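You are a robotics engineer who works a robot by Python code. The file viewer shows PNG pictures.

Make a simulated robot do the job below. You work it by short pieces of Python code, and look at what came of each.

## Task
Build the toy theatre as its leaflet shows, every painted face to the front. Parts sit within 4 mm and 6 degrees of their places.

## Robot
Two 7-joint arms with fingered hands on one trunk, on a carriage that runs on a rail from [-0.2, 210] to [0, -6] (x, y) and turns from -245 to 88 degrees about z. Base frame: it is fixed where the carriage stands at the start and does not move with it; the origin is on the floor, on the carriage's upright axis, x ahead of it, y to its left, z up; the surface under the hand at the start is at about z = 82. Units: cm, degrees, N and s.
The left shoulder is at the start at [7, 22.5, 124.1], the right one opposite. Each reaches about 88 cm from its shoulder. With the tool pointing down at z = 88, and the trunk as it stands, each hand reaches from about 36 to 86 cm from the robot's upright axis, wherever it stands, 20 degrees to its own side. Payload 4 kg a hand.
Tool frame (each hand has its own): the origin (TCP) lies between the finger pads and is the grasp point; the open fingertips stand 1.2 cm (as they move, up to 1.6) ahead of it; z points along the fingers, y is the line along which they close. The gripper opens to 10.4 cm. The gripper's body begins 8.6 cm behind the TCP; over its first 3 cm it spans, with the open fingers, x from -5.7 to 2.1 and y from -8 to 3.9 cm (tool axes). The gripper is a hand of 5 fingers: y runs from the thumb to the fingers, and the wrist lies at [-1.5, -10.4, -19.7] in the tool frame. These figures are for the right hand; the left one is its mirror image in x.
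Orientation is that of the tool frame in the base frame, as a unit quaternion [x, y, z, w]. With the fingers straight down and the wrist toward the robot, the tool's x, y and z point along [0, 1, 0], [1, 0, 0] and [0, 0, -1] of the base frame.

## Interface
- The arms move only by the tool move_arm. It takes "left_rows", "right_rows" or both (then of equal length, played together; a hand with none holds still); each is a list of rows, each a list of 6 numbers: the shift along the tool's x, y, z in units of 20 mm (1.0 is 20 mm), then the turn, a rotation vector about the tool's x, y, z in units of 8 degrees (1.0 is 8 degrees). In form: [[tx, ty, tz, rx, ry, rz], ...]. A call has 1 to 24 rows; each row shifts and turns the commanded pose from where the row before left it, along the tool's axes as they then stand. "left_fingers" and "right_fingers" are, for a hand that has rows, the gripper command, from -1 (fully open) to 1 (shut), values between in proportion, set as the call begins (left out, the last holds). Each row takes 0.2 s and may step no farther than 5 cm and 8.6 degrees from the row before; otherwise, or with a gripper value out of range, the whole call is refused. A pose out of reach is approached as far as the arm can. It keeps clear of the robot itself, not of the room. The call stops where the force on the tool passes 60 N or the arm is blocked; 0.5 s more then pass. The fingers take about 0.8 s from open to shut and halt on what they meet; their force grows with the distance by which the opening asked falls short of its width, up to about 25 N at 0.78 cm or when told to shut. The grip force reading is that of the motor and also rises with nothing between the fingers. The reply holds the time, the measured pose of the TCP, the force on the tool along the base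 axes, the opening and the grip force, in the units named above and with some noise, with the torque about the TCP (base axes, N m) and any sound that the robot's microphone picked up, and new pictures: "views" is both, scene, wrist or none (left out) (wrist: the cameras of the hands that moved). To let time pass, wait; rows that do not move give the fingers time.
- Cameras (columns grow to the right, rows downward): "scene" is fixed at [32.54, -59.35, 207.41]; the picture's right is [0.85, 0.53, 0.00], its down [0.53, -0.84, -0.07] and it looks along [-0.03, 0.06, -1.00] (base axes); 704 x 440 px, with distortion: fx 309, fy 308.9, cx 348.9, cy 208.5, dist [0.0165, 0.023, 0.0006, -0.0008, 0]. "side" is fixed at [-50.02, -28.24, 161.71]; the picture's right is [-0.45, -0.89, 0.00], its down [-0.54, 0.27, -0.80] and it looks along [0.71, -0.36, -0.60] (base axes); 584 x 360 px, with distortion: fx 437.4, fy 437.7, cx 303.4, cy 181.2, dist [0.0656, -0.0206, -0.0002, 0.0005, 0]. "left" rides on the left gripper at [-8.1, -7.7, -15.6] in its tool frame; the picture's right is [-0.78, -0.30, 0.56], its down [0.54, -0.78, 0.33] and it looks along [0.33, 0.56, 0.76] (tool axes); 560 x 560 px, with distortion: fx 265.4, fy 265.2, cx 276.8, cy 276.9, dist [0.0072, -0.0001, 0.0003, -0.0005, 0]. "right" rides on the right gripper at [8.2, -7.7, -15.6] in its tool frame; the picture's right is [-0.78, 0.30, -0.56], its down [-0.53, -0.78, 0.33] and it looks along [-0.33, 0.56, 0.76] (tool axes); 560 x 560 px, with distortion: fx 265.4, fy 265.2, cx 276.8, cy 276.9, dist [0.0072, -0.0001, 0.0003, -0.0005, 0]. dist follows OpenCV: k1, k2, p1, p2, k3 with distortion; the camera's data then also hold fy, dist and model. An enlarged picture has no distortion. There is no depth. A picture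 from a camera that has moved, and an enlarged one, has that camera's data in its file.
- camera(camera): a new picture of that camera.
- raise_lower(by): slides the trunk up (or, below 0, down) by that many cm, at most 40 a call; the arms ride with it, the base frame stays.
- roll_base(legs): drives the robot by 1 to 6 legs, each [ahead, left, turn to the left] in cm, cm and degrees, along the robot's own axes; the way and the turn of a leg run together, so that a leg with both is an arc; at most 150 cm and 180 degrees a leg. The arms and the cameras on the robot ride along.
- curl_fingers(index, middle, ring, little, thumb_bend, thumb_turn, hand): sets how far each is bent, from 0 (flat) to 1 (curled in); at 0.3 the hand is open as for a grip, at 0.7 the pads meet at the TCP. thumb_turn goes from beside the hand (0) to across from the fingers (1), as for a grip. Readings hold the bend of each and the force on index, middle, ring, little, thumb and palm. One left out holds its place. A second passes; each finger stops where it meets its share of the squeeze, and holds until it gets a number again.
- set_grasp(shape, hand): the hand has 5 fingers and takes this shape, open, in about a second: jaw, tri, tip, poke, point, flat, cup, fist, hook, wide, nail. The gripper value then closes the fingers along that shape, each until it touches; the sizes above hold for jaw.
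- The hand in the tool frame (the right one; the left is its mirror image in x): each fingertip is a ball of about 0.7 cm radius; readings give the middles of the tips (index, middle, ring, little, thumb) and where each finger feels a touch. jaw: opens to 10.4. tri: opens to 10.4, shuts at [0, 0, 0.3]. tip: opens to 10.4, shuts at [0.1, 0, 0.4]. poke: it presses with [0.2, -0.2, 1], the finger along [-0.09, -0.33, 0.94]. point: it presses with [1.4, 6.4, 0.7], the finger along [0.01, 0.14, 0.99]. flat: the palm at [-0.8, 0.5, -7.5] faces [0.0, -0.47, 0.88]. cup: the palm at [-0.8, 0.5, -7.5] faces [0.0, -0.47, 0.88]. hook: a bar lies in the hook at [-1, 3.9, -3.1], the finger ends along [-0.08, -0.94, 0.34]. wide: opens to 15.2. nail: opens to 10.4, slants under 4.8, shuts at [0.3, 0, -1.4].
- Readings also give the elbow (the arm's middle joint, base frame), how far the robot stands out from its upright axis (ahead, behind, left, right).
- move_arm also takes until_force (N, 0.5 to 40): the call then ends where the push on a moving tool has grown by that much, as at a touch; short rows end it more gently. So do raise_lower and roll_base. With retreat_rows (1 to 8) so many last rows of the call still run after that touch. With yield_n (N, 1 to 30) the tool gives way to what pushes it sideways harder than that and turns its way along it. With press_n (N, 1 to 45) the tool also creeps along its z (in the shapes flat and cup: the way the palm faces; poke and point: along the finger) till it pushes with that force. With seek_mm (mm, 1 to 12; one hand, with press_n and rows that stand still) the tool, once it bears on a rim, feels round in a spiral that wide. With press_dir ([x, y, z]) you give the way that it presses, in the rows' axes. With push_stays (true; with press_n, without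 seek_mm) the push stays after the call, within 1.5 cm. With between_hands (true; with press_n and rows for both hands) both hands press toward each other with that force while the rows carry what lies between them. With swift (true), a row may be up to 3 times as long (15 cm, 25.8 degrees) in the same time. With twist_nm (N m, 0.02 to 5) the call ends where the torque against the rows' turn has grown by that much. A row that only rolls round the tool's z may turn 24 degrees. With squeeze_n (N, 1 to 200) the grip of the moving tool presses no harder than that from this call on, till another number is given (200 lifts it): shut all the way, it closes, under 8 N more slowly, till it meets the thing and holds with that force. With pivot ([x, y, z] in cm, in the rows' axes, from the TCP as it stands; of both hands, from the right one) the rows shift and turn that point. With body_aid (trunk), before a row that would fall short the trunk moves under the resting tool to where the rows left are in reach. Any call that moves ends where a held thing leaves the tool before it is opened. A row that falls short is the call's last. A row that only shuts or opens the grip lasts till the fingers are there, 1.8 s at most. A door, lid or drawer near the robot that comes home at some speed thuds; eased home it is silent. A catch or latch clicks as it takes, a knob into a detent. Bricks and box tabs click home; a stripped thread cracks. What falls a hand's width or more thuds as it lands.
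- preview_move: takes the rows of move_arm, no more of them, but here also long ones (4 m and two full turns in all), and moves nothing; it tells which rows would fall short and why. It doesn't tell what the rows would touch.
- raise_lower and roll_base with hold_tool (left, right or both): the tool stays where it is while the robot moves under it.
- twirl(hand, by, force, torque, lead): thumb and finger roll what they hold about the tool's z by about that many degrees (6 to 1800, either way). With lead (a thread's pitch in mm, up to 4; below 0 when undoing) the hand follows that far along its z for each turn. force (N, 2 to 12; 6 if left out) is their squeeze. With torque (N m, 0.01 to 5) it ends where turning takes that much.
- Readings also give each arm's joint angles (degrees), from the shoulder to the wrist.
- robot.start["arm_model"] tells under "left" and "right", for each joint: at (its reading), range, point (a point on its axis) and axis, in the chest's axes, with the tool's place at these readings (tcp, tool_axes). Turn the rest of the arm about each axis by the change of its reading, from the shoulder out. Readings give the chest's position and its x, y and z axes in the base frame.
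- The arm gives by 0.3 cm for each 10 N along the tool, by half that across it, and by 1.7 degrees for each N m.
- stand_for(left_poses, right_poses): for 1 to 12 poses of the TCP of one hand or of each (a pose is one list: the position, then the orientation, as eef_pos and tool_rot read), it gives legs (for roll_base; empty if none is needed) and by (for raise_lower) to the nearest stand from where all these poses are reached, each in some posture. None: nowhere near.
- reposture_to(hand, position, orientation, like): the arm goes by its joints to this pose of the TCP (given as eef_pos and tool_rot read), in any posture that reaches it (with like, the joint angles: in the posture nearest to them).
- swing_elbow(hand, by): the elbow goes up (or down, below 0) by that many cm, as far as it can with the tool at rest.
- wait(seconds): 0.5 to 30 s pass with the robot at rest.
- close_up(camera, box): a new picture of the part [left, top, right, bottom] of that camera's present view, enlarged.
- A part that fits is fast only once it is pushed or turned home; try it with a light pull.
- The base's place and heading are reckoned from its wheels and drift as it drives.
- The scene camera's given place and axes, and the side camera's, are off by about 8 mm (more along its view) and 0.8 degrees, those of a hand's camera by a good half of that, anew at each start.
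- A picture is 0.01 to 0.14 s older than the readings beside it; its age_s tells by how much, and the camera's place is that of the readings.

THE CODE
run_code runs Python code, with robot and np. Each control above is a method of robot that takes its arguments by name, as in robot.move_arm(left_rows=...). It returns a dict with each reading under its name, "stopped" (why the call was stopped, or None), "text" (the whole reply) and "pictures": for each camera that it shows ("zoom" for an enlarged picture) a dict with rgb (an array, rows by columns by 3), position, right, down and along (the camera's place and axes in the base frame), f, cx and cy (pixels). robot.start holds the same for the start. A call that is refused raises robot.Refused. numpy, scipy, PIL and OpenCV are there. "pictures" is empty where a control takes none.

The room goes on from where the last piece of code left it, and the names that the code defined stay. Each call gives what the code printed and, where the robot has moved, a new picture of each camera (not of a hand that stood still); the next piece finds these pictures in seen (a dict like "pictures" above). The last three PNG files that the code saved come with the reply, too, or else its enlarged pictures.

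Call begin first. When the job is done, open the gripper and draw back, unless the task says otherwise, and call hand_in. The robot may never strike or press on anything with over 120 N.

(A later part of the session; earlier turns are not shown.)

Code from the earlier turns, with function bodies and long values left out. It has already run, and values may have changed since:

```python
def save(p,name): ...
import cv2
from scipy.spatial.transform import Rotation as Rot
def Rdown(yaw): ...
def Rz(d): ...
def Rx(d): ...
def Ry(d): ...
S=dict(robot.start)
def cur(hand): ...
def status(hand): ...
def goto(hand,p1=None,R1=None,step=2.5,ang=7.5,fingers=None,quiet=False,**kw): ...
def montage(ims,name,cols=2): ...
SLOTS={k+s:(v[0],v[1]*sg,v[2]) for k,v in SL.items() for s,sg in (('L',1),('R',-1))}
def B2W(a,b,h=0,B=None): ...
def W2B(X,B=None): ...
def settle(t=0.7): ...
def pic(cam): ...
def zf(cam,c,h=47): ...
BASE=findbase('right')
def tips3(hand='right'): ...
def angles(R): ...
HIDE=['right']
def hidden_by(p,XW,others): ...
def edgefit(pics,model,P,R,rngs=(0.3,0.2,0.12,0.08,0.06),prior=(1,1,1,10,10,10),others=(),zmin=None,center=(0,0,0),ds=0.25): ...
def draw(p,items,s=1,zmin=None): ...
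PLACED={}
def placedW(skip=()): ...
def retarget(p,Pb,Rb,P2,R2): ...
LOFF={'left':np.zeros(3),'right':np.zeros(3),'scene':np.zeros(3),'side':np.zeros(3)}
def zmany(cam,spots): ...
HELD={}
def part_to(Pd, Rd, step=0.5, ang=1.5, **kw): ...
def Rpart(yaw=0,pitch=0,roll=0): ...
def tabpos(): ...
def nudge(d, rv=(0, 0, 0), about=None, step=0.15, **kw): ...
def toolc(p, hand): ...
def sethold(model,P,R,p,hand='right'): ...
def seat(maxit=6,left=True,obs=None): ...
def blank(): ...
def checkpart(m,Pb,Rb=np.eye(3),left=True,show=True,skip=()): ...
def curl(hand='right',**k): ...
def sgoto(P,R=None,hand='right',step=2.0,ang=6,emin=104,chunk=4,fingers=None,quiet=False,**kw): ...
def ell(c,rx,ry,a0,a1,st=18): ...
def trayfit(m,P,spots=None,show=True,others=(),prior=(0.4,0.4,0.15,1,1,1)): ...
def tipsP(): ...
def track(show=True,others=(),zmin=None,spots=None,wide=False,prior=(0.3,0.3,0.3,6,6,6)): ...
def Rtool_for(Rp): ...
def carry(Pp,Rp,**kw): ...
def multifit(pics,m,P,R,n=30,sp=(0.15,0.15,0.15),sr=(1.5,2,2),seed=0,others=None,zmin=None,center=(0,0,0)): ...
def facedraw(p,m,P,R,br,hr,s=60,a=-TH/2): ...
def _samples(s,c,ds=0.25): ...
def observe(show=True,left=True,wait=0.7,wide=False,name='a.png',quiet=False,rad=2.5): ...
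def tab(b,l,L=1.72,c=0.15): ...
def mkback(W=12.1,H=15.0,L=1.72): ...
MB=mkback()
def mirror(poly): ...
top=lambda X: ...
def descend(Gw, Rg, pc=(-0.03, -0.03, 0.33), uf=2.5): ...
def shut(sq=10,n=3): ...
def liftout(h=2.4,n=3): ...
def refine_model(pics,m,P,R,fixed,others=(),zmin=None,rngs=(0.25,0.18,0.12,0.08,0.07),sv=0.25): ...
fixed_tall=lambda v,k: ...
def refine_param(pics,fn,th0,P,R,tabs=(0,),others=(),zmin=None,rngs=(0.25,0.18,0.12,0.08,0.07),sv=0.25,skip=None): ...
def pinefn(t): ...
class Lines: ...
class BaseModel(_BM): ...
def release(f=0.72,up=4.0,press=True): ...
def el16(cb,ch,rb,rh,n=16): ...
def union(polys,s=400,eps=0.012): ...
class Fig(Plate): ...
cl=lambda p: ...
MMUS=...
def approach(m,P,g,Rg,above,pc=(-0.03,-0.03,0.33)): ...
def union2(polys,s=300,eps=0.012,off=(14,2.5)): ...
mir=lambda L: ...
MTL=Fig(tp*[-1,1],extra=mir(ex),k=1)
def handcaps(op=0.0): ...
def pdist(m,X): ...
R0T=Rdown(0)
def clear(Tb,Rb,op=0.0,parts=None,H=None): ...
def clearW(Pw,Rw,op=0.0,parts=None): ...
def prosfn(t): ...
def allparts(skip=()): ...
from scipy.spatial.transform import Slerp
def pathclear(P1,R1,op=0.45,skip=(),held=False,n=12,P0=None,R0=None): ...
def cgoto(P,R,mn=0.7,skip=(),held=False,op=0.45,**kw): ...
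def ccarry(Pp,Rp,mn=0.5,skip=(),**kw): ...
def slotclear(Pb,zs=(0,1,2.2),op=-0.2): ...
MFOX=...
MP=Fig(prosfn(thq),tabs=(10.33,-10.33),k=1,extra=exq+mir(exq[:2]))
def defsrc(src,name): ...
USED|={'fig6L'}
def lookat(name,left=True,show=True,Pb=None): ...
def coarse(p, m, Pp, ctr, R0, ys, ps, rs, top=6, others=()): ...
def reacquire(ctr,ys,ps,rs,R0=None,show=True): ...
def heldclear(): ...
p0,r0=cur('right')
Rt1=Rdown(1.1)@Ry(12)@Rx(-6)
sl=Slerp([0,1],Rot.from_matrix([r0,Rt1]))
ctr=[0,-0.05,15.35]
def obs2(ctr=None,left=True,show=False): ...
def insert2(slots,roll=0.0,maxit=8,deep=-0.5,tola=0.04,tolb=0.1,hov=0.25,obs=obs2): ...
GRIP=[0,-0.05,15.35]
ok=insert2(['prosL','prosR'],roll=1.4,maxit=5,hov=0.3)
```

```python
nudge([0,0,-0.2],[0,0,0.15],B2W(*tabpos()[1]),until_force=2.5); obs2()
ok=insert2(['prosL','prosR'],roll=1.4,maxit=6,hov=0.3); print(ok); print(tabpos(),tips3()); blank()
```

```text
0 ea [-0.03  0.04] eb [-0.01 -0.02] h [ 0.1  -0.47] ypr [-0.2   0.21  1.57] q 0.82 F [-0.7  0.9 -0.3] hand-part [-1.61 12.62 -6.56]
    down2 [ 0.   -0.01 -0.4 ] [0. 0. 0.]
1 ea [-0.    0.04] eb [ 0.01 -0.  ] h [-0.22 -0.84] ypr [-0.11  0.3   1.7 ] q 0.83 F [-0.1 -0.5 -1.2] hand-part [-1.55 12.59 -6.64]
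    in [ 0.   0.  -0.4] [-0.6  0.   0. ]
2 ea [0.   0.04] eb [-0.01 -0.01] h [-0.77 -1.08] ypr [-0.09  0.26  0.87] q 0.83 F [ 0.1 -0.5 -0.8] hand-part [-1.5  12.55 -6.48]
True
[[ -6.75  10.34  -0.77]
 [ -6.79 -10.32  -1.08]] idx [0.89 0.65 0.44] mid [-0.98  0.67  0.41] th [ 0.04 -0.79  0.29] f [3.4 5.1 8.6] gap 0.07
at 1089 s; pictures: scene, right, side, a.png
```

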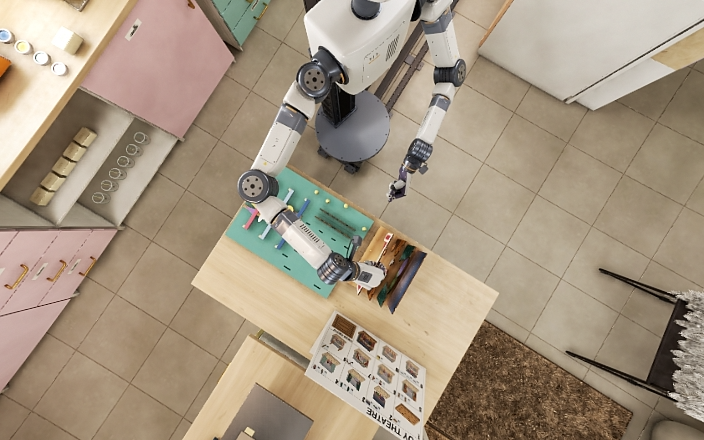

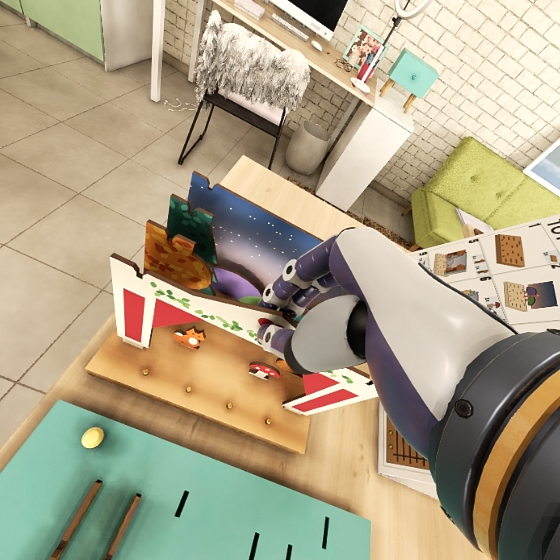

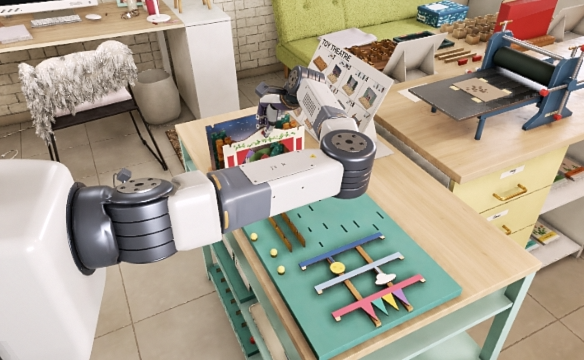

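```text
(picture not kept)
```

```python
ok=seat(maxit=4,obs=obs2); print(ok)
if ok:
    release(0.72,4.5); USED|={'prosL','prosR'}
    PLACED['pros']=checkpart(MP,[-6.75,0,0])
    for n,m,Pb in (('treeL',MTL,[-2.25,10,0]),('fox',MFOX,[-4.5,4.8,0.1]),('mush',MMUS,[-4.5,-4.8,0])):
        print(n); PLACED[n]=checkpart(m,Pb,show=False,skip=(n,))
```

```text
0 h [0.95 0.64] ypr [-0.09  0.26  0.87] grip [ 0.07 -0.08 15.7 ] F [ 0.1 -0.5 -0.8]
1 h [0.31 0.08] ypr [-0.07  0.47  0.64] grip [ 0.06 -0.1  15.71] F [ 0.7  0.1 -0.6]
2 h [-0.05  0.02] ypr [-0.17 -0.06 -0.19] grip [ 0.05 -0.11 15.73] F [-1.  -0.2  0.1]
True
idx [0.92 1.44 0.4 ] mid [-0.82  1.38  0.49] th [ 0.02 -1.54  0.3 ] f [0.  0.1 0. ] gap 1.58 right p=[ 45.95 -65.3  100.17] F=[-0.3  0.2 -0.6] M=[0.03 0.01 0.02] gap=1.58 ff=0.0 q=[ 72.  74. -71.  80. 109. -51. -16.]
right p=[ 46.06 -65.23 104.77] F=[-0.3 -0.2 -0.3] M=[ 0.    0.01 -0.02] gap=1.58 ff=0.1 q=[ 76.  74. -68.  80. 107. -57. -13.]
Traceback (most recent call last):
  File "code156", line 4, in <module>
    PLACED['pros']=checkpart(MP,[-6.75,0,0])
                   ~~~~~~~~~^^^^^^^^^^^^^^^^
  File "code69", line 5, in checkpart
    pr=zmany('right',[(mid,size+2.5),(B2W(-3,5),7),(B2W(-3,-5),7)]); pr,ib=register(pr,[(m,P,R)],update=True); pics=pr
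                                                                           ~~~~~~~~^^^^^^^^^^^^^^^^^^^^^^^^^^
  File "code66", line 10, in register
    cam=pics[0]['cam']; bm=BaseModel(USED); Rb=Rz(BASE[3]); best=None; oth=list(others)+placedW()
                           ~~~~~~~~~^^^^^^
  File "code92", line 6, in __init__
    s.X=np.vstack([s.X,L.X]); s.T=np.vstack([s.T,L.T])
        ~~~~~~~~~^^^^^^^^^^^
ValueError: all the input array dimensions except for the concatenation axis must match exactly, but along dimension 1, the array at index 0 has size 0 and the array at index 1 has size 3
at 1098 s; pictures: scene, right, side, 3623_zoom.png, 3624_zoom.png, 3625_zoom.png
```

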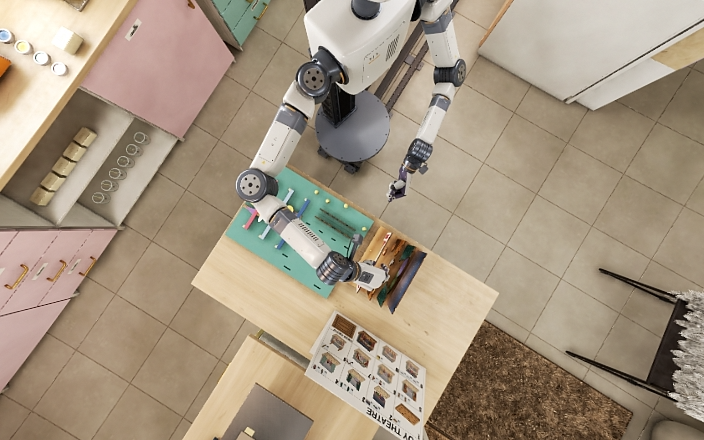

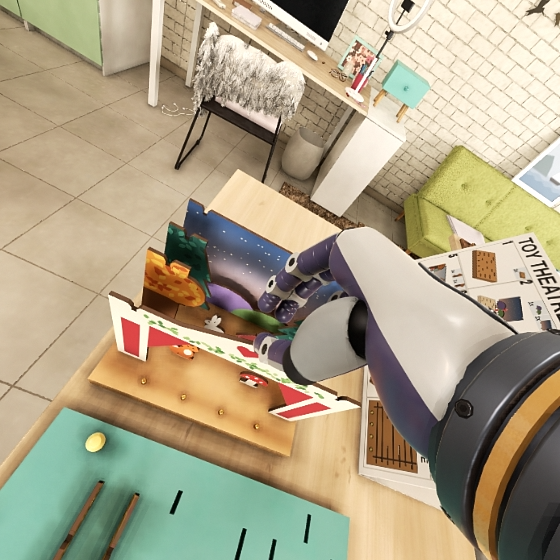

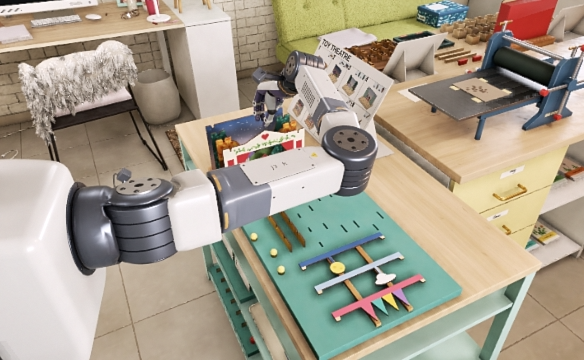

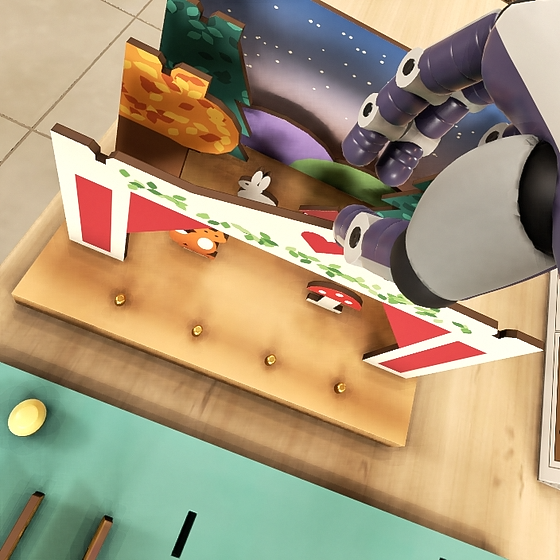

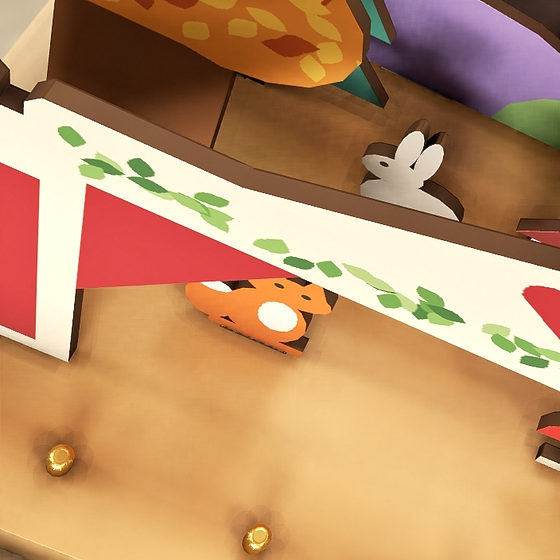

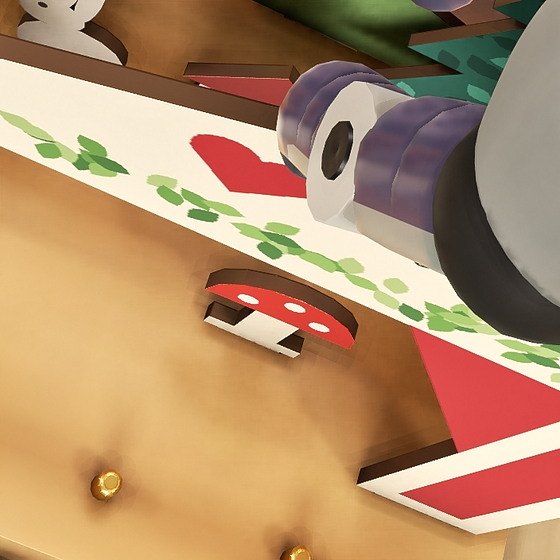

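```python
print(HIDE)
print(np.round(MB.poly,2).tolist())
blank()
```

```text
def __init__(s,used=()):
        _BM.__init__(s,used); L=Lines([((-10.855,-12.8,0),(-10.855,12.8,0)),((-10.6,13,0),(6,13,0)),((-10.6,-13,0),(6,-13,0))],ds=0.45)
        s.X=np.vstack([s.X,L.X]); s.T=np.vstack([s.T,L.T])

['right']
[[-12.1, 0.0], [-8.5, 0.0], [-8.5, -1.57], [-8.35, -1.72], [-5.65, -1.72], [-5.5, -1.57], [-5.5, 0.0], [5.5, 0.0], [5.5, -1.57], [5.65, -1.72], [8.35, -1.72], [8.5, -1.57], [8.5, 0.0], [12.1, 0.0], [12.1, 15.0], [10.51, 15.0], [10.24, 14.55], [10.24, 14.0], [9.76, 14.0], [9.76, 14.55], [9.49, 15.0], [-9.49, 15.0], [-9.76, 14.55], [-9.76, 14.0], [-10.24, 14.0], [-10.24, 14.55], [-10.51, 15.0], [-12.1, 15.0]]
at 1098 s; pictures: a.png
```

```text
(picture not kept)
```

```python
RIM=Lines([((-10.855,-12.8,0),(-10.855,12.8,0)),((-10.6,13,0),(6,13,0)),((-10.6,-13,0),(6,-13,0))],ds=0.3)
PLACED['pros']=(MP,np.array([-6.77,0,0]),np.eye(3))
NOM={'back':[6.77,0,0],'hill':[4.5,0,0],'pineL':[2.25,10,0],'pineR':[2.25,-10,0],'rab':[0,2.61,0],'house':[0,-2.39,0],'treeL':[-2.25,9.97,0],'treeR':[-2.25,-10,0],'fox':[-4.5,4.8,0.12],'mush':[-4.5,-4.8,0],'pros':[-6.77,0,0]}
for n in NOM: PLACED[n]=(PLACED[n][0],np.array(NOM[n],float),np.eye(3))
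class Thea:
    def __init__(s,skip=()): s.items={n:v for n,v in PLACED.items()}; s.skip=skip; s.cache={}
    def samples(s,c,ds=0.25):
        key=tuple(np.round(c/0.8).astype(int))
        if key in s.cache: return s.cache[key]
        XS=[];TS=[]; pc={'position':c}
        ok=~hidden_by(pc,RIM.X,list(s.items.values())); XS.append(RIM.X[ok]); TS.append(RIM.T[ok])
        for n,(m,P,R) in s.items.items():
            if n in s.skip: continue
            X,T=m.samples(R.T@(c-P),0.45)
            if not len(X): continue
            X=P+X@R.T; T=T@R.T; ok=X[:,2]>0.1; X,T=X[ok],T[ok]
            ok=~hidden_by(pc,X,[v for k,v in s.items.items() if k!=n]); XS.append(X[ok]); TS.append(T[ok])
        s.cache[key]=(np.vstack(XS),np.vstack(TS)); return s.cache[key]
def register(pics,others=(),update=False,wide=0.5,skip=()):
    global BASE
    cam=pics[0]['cam']; bm=Thea(skip); Rb=Rz(BASE[3]); best=None; oth=list(others)
    for d in ([0,0,0],[.25,0,0],[-.25,0,0],[0,.3,0],[0,-.3,0],[0,0,.25],[0,0,-.25]):
        P,R,info=edgefit(pics,bm,BASE[:3]+LOFF[cam]+d,Rb,rngs=(0.25,0.15,0.1,0.07,0.06),prior=(0.6,0.6,0.4,0.5,0.5,1.0),others=oth,center=(0,0,8))
        if best is None or info['inl']>best[2]['inl']: best=(P,R,info)
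        if info['inl']>0.7*info['ntot']: break
    P,R,info=best; info['tilt']=Rot.from_matrix(Rb.T@R).as_rotvec()*57.3
    if update: BASE=np.r_[P+R@[0,0,8]-[0,0,8],Rot.from_matrix(R).as_euler('ZYX',degrees=True)[0]]
    else: LOFF[cam]=P-BASE[:3]
    return [retarget(p,P,R,BASE[:3],Rz(BASE[3])) for p in pics],info
def survey(names,left=True,show=True,spots=None,lspots=None,update=True):
    pr=zmany('right',spots or [(B2W(-2,0,8),17),(B2W(-1,9,10),9),(B2W(-5,-7,8),10)]); pr,ib=register(pr,update=True); pics=pr; il=None
    if left: pl=zmany('left',lspots or [(B2W(-1,8,8),12),(B2W(-1,10,13),8)]); pl,il=register(pl); pics=pr+pl
    print('base',BASE,'r %d/%d'%(ib['inl'],ib['ntot']),ib['tilt'],('l %d/%d'%(il['inl'],il['ntot']),il['tilt']) if il else '')
    for n in names:
        m,P0,R0=PLACED[n]; best=None
        for pt in ((0,-1.2,1.2,-2.2,2.2) if P0[2]<1 else (0,)):
            o=edgefit(pics,m,B2W(*P0),Rz(BASE[3])@R0@Ry(pt),rngs=(0.18,0.12,0.08,0.06),prior=(0.04,0.04,0.04,0.3,2,0.7) if P0[2]<1 else (0.2,0.2,0.2,1,2,1),others=placedW((n,)),zmin=BASE[2]+0.1)
            if best is None or o[2]['inl']>best[2]['inl']: best=o
            if o[2]['inl']>0.8*o[2]['ntot']: break
        P,R,info=best; print(' ',n,np.round(W2B(P),2),np.round(angles(R),2),'%d/%d'%(info['inl'],info['ntot']))
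        if update and info['inl']>0.55*info['ntot'] and info['inl']>60: PLACED[n]=(m,W2B(P),Rz(-BASE[3])@R)
    if show: montage([draw(p,[(Thea(),BASE[:3],Rz(BASE[3]),(0,120,255))]) for p in (pr[:2]+(pl if left else []))],'a.png')
    return pics
import time; t0=time.time()
pics=survey(['pros','treeL','treeR','pineL','pineR','back','fox','mush']); print(time.time()-t0)
```

```text
base [ 52.66 -64.9   84.55   1.03] r 1502/2663 [-0.2  -0.21 -0.13] ('l 1337/2774', array([0.29, 0.03, 0.05]))
  pros [-6.78 -0.04  0.  ] [ 0.04 -1.47  0.08] 1872/2278
  treeL [-2.25  9.95  0.05] [-0.03  1.9   0.07] 796/977
  treeR [ -2.22 -10.     0.02] [1.04 0.02 0.03] 394/574
  pineL [ 2.21 10.01  0.02] [0.54 0.14 0.1 ] 583/759
  pineR [ 2.26 -9.98 -0.01] [-0.19  0.01  0.1 ] 259/410
  back [6.75 0.02 0.01] [0.2  0.03 0.11] 443/488
  fox [-4.5   4.8   0.12] [-0.48  0.35  0.14] 618/874
  mush [-4.51 -4.77  0.01] [ 0.18 -0.04  0.04] 551/818
48.78278422355652
at 1098 s; pictures: a.png
```

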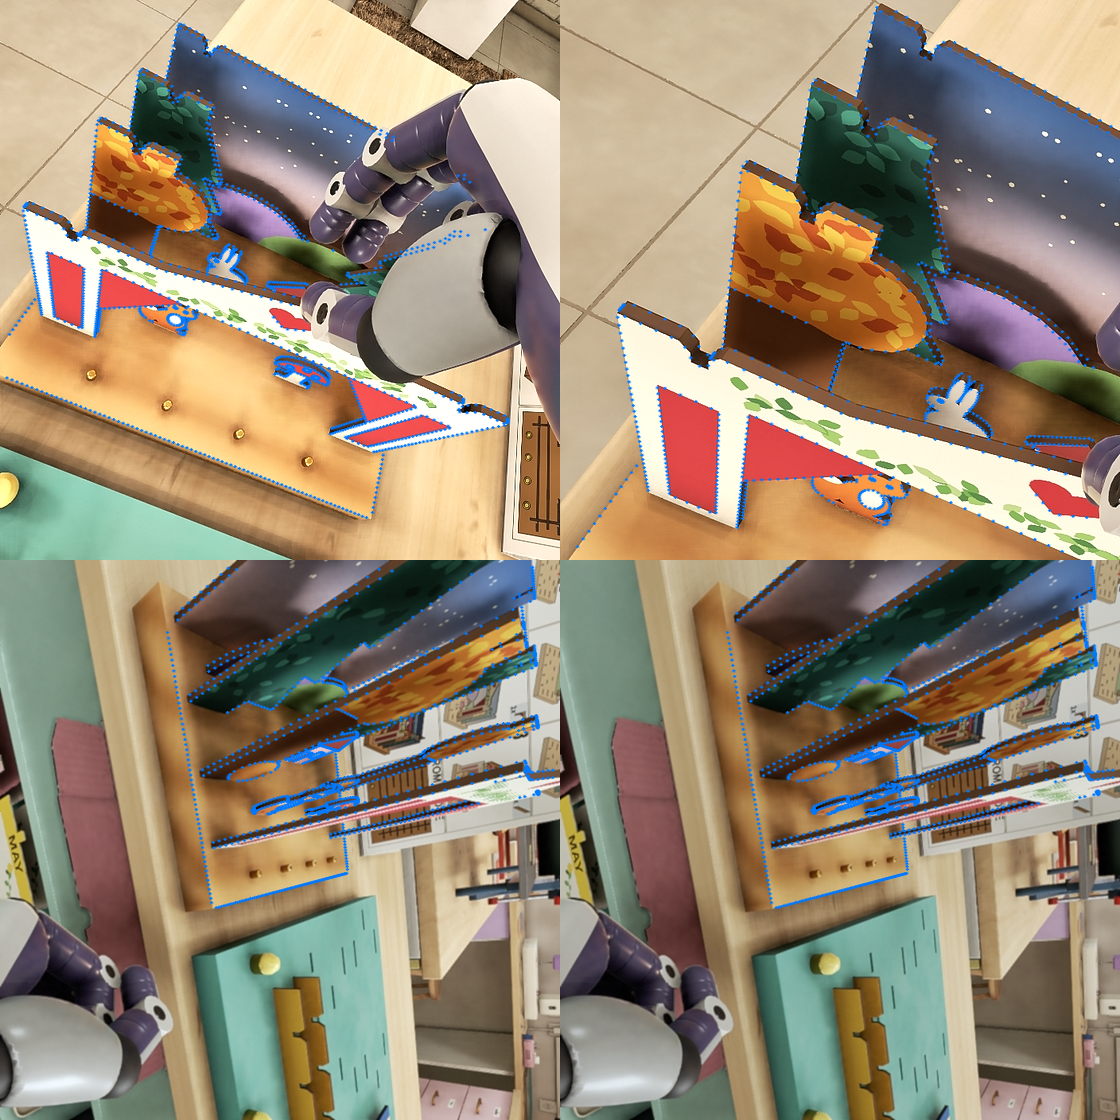

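```python
def lookat(name,show=True,spots=None):
    m,P0,R0=PLACED[name]; P=B2W(*P0); R=Rz(BASE[3])@R0; mid=P+R@np.r_[0,m.poly.mean(0)]
    pr=zmany('right',spots or [(B2W(-2,2,8),16),(B2W(P0[0],9,10),7)]); pr,ib=register(pr,[(m,P,R)],update=True,skip=(name,))
    P=B2W(*P0); best=None
    for pt in (None,0,1,-1,-2,2):
        o=edgefit(pr,m,P,Rz(BASE[3])@(R0 if pt is None else Ry(pt)),rngs=(0.2,0.12,0.08,0.06),prior=(0.04,0.04,0.04,0.3,3,0.7),others=placedW((name,)),zmin=BASE[2]+0.1)
        if best is None or o[2]['inl']>best[2]['inl']: best=o
        if o[2]['inl']>0.85*o[2]['ntot']: break
    P,R,info=best; sethold(m,P,R,pr[0]); PLACED[name]=(m,W2B(P),Rz(-BASE[3])@R)
    print(name,W2B(P),angles(R),'inl %d/%d base %d/%d'%(info['inl'],info['ntot'],ib['inl'],ib['ntot']),'tips',np.round(tipsP()[[0,1,4]],2).tolist())
    if show: montage([draw(p,[(m,P,R,(255,0,0))]) for p in pr],'a.png')
    return P,R
t0=time.time()
P,R=lookat('pros',show=False); print(time.time()-t0)
t=tipsP(); e=(t[0,0]+t[1,0])/4+t[4,0]/2
nudge([-e+0.1,0,-(t[4,2]-16.2)],step=0.4,until_force=2); settle(0.5)
P,R=lookat('pros',show=False)
t=tipsP(); d=(-t[4,0]-0.88)-np.radians(angles(R)[1])*t[4,2]; print(d)
nudge([d-0.05,0,0],step=0.06,until_force=2); settle(0.8)
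P,R=lookat('pros')
```

```text
pros [-6.77 -0.04 -0.02] [ 0.02 -1.49  0.04] inl 1091/1161 base 1096/1286 tips [[2.22, 0.87, 20.1], [2.2, -0.8, 19.63], [-0.74, -0.03, 19.75]]
5.61648416519165
pros [-6.78 -0.04  0.02] [ 0.06 -1.49  0.08] inl 1004/1053 base 986/1127 tips [[1.53, 0.89, 16.44], [1.51, -0.79, 15.97], [-1.43, -0.01, 16.09]]
0.9661765730416563
pros [-6.78 -0.04  0.01] [0.06 0.23 0.09] inl 1012/1077 base 980/1181 tips [[1.98, 0.97, 16.48], [1.98, -0.71, 16.01], [-0.97, 0.07, 16.04]]
at 1105 s; pictures: scene, right, side, a.png
```

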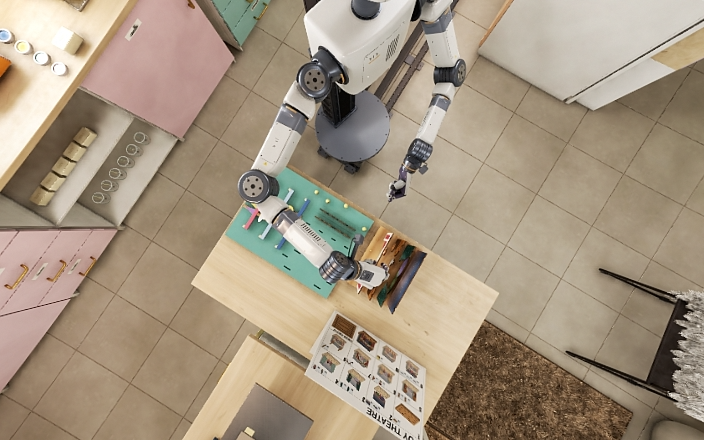

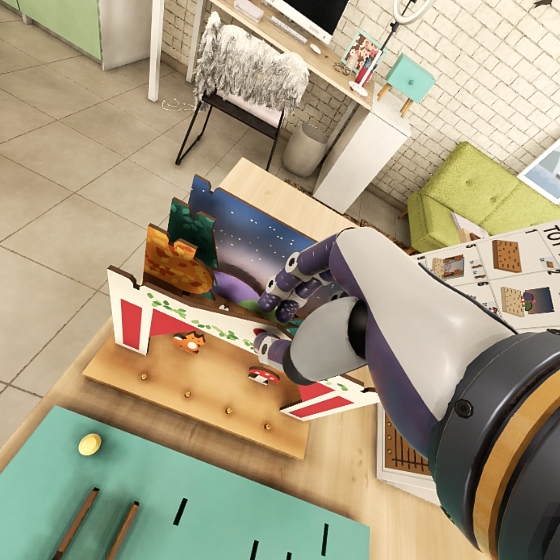

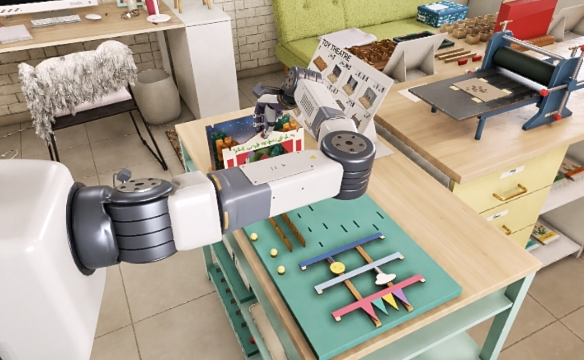

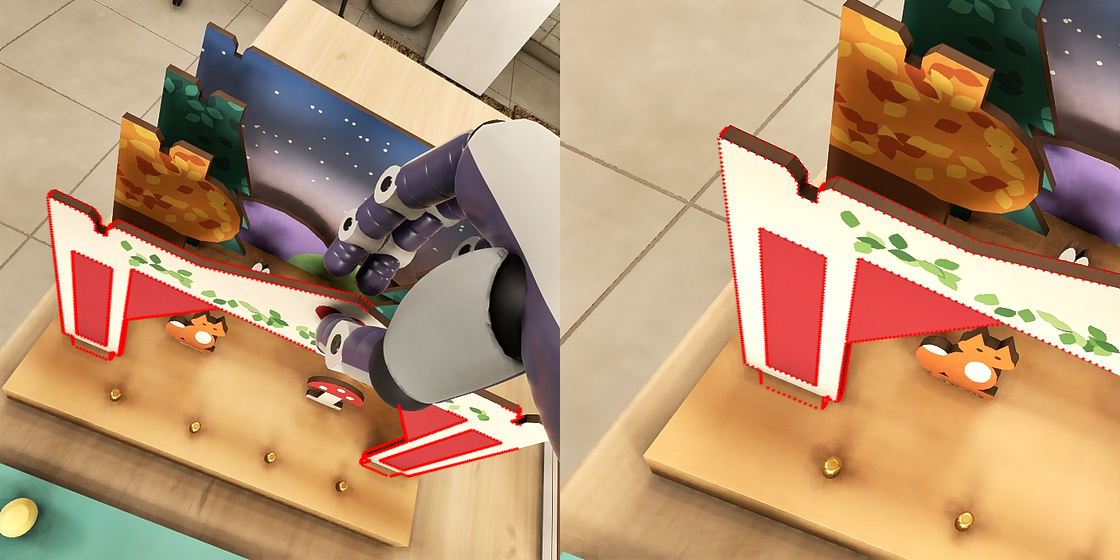

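```python
nudge([-0.45,0,0],step=0.08); nudge([0,0,4.0],step=0.5,until_force=2); settle(0.5)
P,R=lookat('pros',show=False)
Rg=Rdown(1.1)@Ry(-10)@Rx(-5)
cgoto(B2W(-4,5,21),Rg)
cgoto(B2W(-1.75,9.6,17.5),Rg); settle(0.6)
spL=[(B2W(-2,7,8),13),(B2W(-2,9,11),6)]
P,R=lookat('treeL',show=False,spots=spL)
t=tipsP(); e=(t[0,0]+t[1,0])/4+t[4,0]/2
nudge([-e-0.1,0,-(t[4,2]-14.1)],step=0.4,until_force=2); settle(0.5)
P,R=lookat('treeL',show=False,spots=spL)
t=tipsP(); d=-(min(t[0,0],t[1,0])-0.88)-np.radians(angles(R)[1])*14; print(d)
nudge([d+0.05,0,0],step=0.06,until_force=2); settle(0.8)
P,R=lookat('treeL',spots=spL)
```

```text
pros [-6.75 -0.04 -0.01] [0.04 1.26 0.06] inl 1084/1154 base 1069/1249 tips [[1.15, 0.93, 20.52], [1.16, -0.75, 20.04], [-1.79, 0.03, 20.02]]
clear ((2.08, 'pros', 12), np.float64(0.09))
right p=[ 48.47 -59.69 105.44] F=[0.  0.3 0. ] M=[-0.03 -0.03 -0.04] gap=1.58 ff=0.1 q=[ 79.  70. -71.  99.  70. -60.  11.] elbow [5.16, -63.16, 119.18] err 0.32 0.4
clear ((1.6, 'treeL', 12), np.float64(1.0))
right p=[ 50.75 -55.5  102.  ] F=[-0.4 -0.1 -0.4] M=[-0.02 -0.01 -0.04] gap=1.58 ff=0.0 q=[ 82.  66. -79. 102.  63. -57.  21.] elbow [7.84, -62.58, 118.58] err 0.19 0.4
treeL [-2.23  9.94  0.06] [ 0.03  1.78 -0.06] inl 511/524 base 1566/1927 tips [[1.41, 0.22, 17.06], [1.35, -1.51, 17.26], [-1.57, -0.69, 16.95]]
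treeL [-2.23  9.94  0.06] [ 0.06  1.77 -0.06] inl 463/472 base 1422/1770 tips [[1.52, 0.22, 14.19], [1.45, -1.51, 14.4], [-1.46, -0.68, 14.09]]
-1.0058585411279108
treeL [-2.26  9.95  0.04] [-0.01  0.75 -0.26] inl 457/469 base 1122/1639 tips [[1.04, 0.23, 14.28], [0.99, -1.5, 14.49], [-1.94, -0.68, 14.29]]
at 1119 s; pictures: scene, right, side, a.png
```

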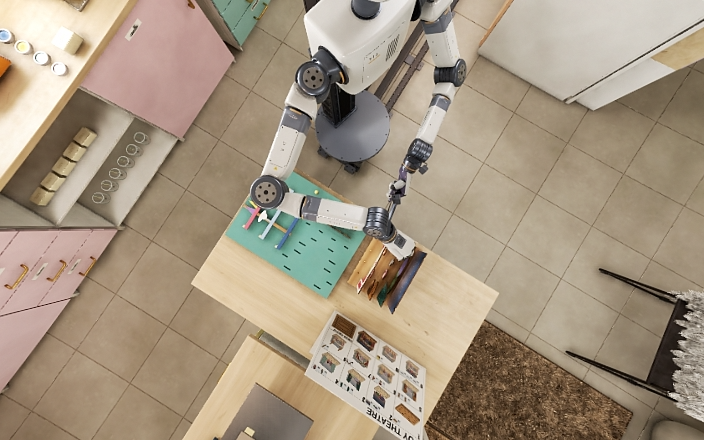

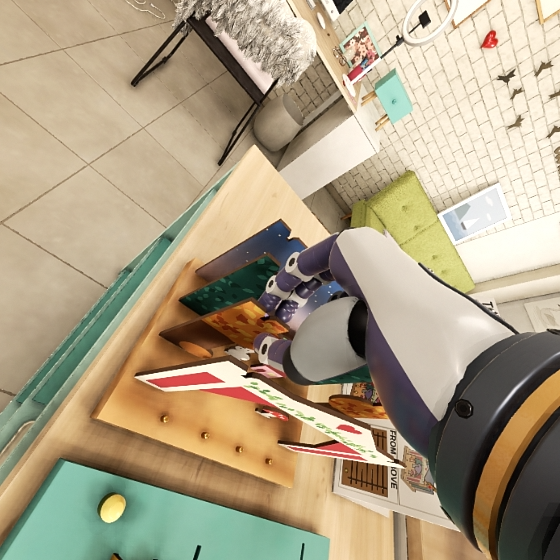

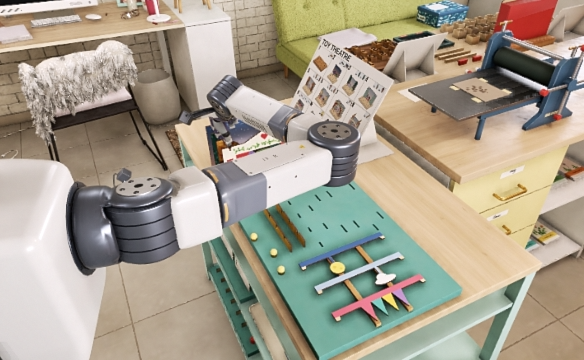

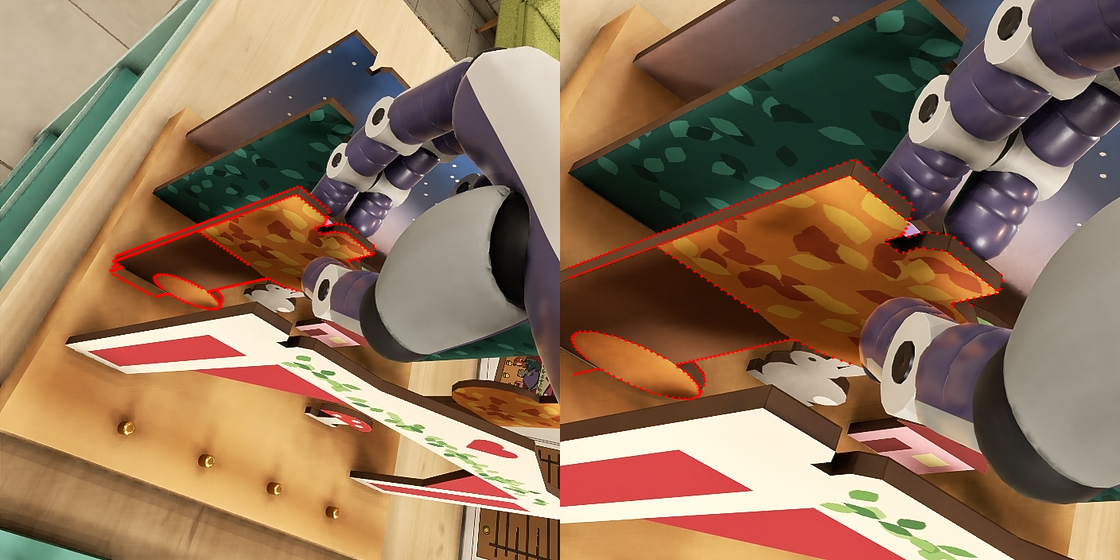

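```python
settle(2.0)
for i in range(2):
    P,R=lookat('pros',show=False,spots=[(B2W(-3,4,8),15),(B2W(-5,9,9),8)])
    P,R=lookat('treeL',show=False,spots=spL)
blank()
```

```text
pros [-6.76 -0.03 -0.01] [0.14 0.02 0.21] inl 1246/1308 base 976/1510 tips [[5.43, 10.25, 14.35], [5.38, 8.52, 14.57], [2.45, 9.34, 14.34]]
treeL [-2.25  9.94  0.05] [ 0.07 -0.43  0.02] inl 440/455 base 1338/1654 tips [[1.02, 0.25, 14.32], [0.96, -1.48, 14.52], [-1.96, -0.66, 14.32]]
pros [-6.76 -0.01 -0.02] [0.17 0.04 0.27] inl 1241/1299 base 1239/1585 tips [[5.44, 10.24, 14.35], [5.38, 8.51, 14.56], [2.46, 9.34, 14.33]]
treeL [-2.26  9.93  0.05] [ 0.08 -0.43  0.02] inl 442/455 base 1330/1632 tips [[1.02, 0.25, 14.31], [0.96, -1.48, 14.52], [-1.96, -0.66, 14.32]]
at 1121 s; pictures: scene, side, a.png
```

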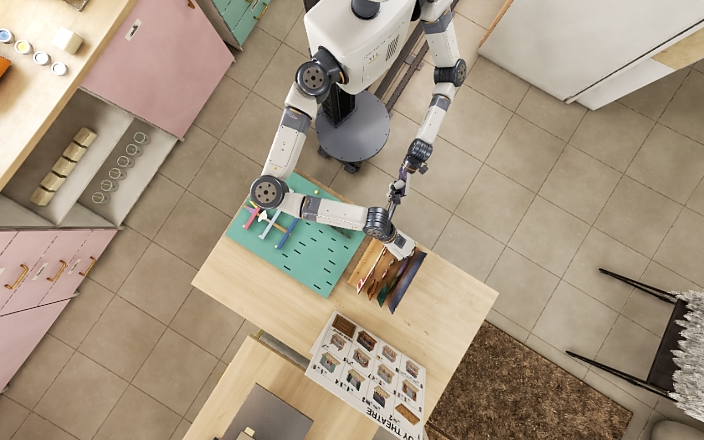

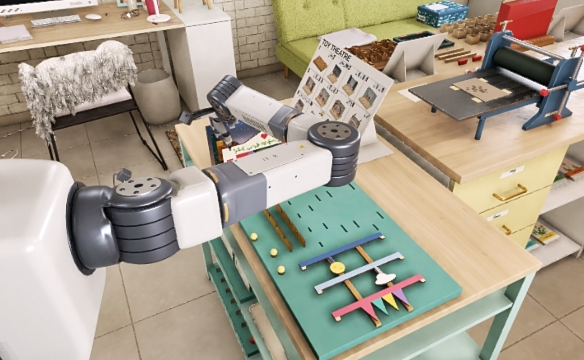

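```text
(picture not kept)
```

```python
nudge([0.5,0,0],step=0.06); settle(0.5); nudge([0,0,4.0],step=0.5,until_force=2); settle(1.5)
P,R=lookat('treeL',show=False,spots=spL)
cgoto(B2W(-8,6,22),Rdown(-20)@Ry(-10)@Rx(-5))
cgoto([36,-62,105],Rdown(-70)@Ry(-5)@Rx(-8))
cgoto([34,-70,97],Rdown(-80)@Ry(0)@Rx(-20)); settle(0.5)
p=pic('right'); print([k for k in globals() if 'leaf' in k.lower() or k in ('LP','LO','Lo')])
save(p,'a.png') if False else None
```

```text
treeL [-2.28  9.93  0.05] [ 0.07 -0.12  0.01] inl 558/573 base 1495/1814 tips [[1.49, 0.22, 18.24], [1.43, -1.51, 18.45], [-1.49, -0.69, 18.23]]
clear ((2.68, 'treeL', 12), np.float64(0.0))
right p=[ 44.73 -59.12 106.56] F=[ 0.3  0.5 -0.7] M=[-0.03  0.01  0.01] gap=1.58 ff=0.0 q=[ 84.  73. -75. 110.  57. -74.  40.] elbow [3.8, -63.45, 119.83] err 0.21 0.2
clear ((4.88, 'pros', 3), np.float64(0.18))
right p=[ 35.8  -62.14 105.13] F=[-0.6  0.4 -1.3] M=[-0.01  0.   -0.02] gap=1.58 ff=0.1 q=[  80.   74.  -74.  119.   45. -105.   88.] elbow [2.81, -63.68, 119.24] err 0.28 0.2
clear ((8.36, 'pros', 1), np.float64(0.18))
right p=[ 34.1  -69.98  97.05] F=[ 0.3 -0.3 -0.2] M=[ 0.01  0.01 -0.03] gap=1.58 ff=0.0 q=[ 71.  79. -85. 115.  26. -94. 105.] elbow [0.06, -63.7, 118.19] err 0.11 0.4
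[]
at 1135 s; pictures: scene, right, side, 3690_zoom.png, 3691_zoom.png
```

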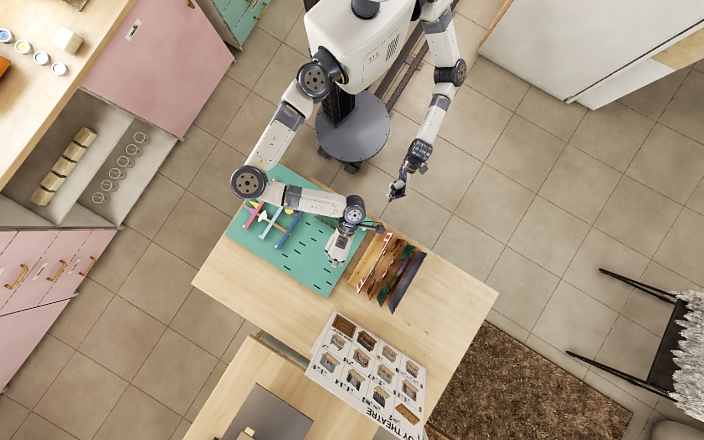

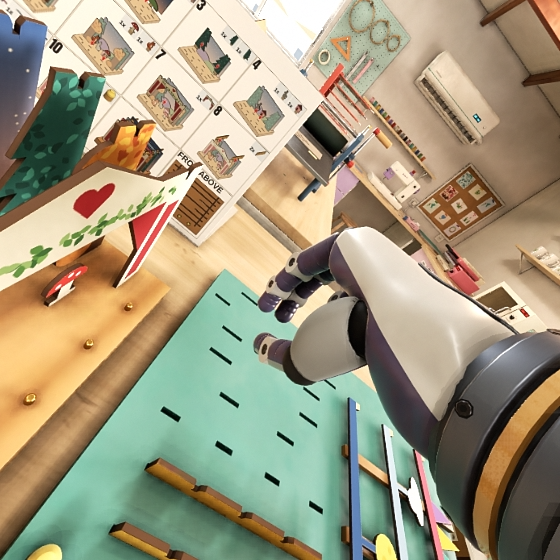

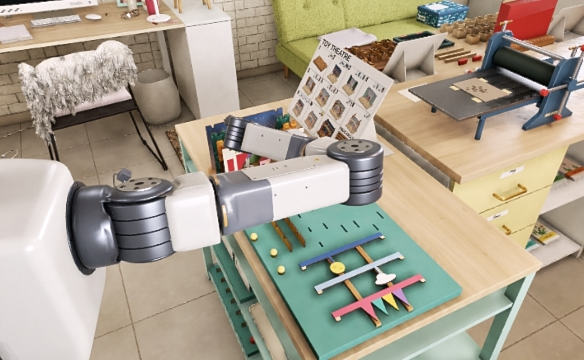

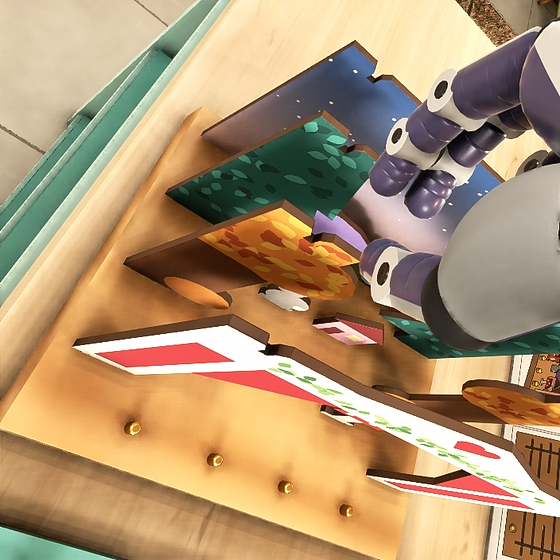

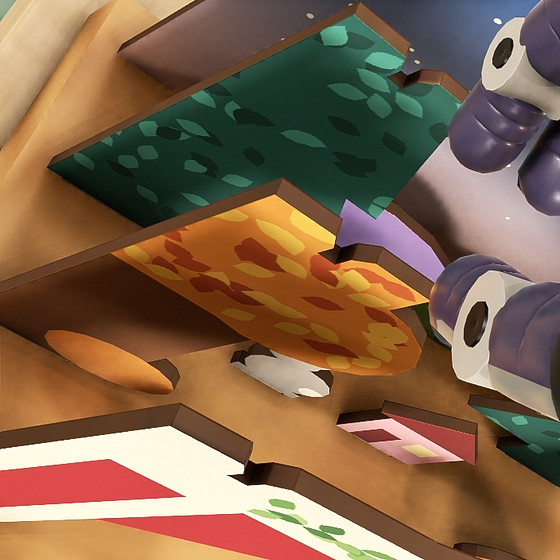

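```python
def rot(im,a):
    im=np.asarray(im).astype(np.uint8); M=cv2.getRotationMatrix2D((280,280),a,1); return cv2.warpAffine(im,M,(560,560),flags=cv2.INTER_CUBIC)
z1=zf('right',(228,150),47); z2=zf('right',(225,505),54)
montage([cv2.resize(rot(z1['rgb'],45),None,fx=1.5,fy=1.5,interpolation=cv2.INTER_CUBIC),z2['rgb']],'a.png')
```

```text
at 1135 s; pictures: a.png
```

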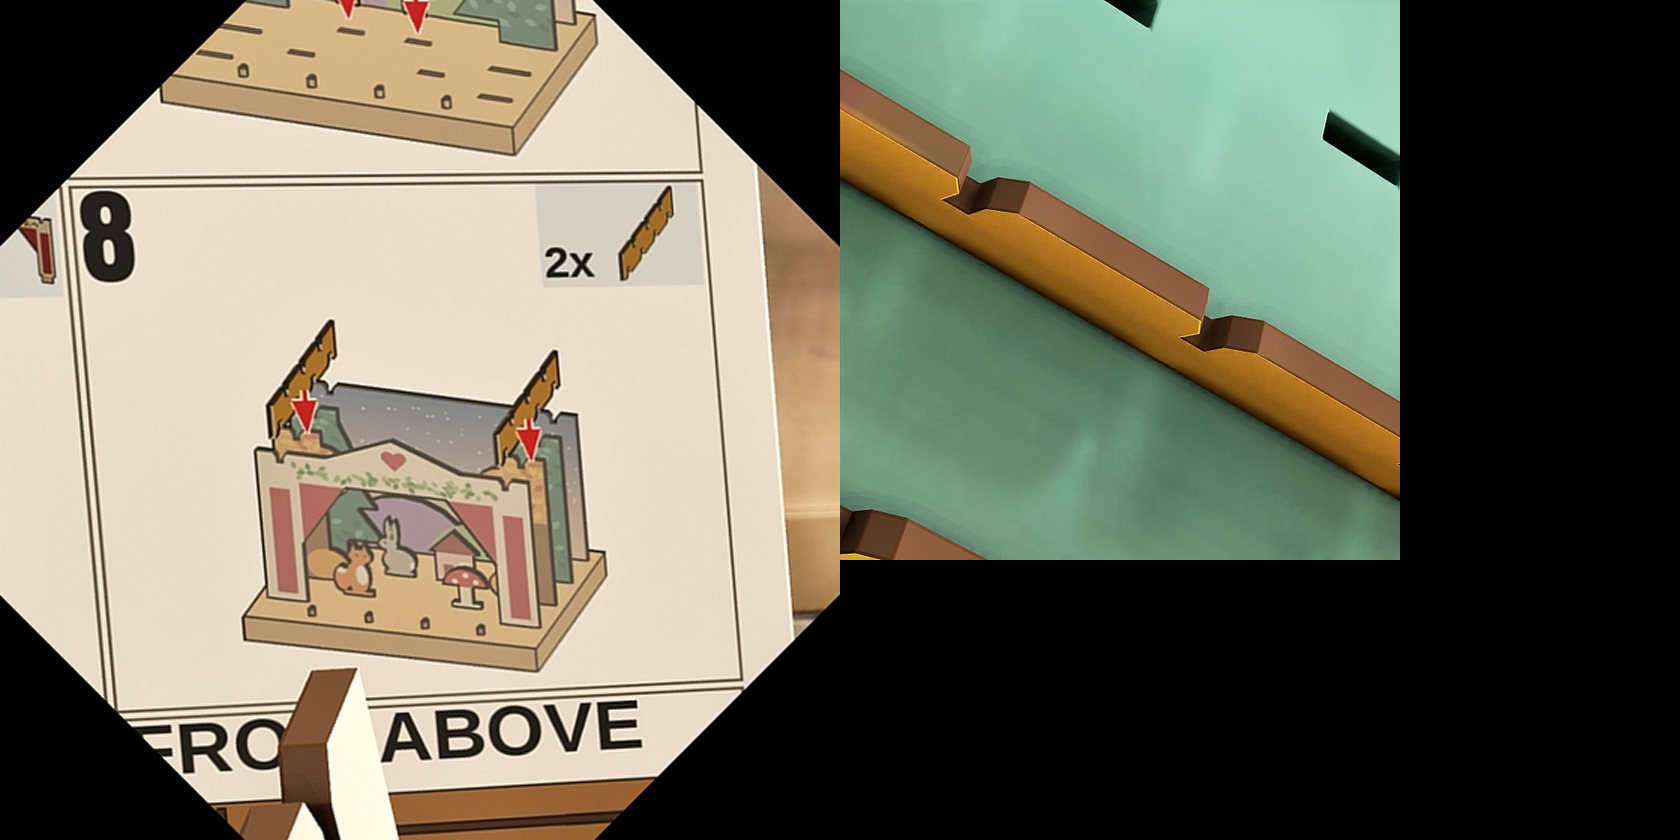

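```python
cgoto([27,-78,97],Rdown(-30)@Rx(-8))
cgoto([23,-80,95],Rdown(10)@Ry(5)@Rx(-5)); settle(0.6)
z=zmany('right',[([25.85,-61,85.5],10),([10,-70,85.5],12)])
montage([z_['rgb'] for z_ in z],'a.png')
```

```text
clear ((8.73, 'pros', 19), np.float64(0.0))
right p=[ 26.88 -78.02  96.91] F=[ 0.8 -0.1 -0.4] M=[0.01 0.03 0.02] gap=1.58 ff=0.1 q=[ 63. 104. -79.  99.  81. -30.  18.] elbow [-13.4, -60.48, 124.04] err 0.15 0.3
clear ((9.26, 'floor', 0), np.float64(1.0))
right p=[ 23.1  -79.99  95.  ] F=[-0.2 -0.9 -0.9] M=[0.01 0.01 0.01] gap=1.58 ff=0.1 q=[ 75.  96. -91.  67. 141. -59. -70.] elbow [-9.4, -62.07, 121.03] err 0.10 0.3
at 1141 s; pictures: scene, right, side, a.png
```

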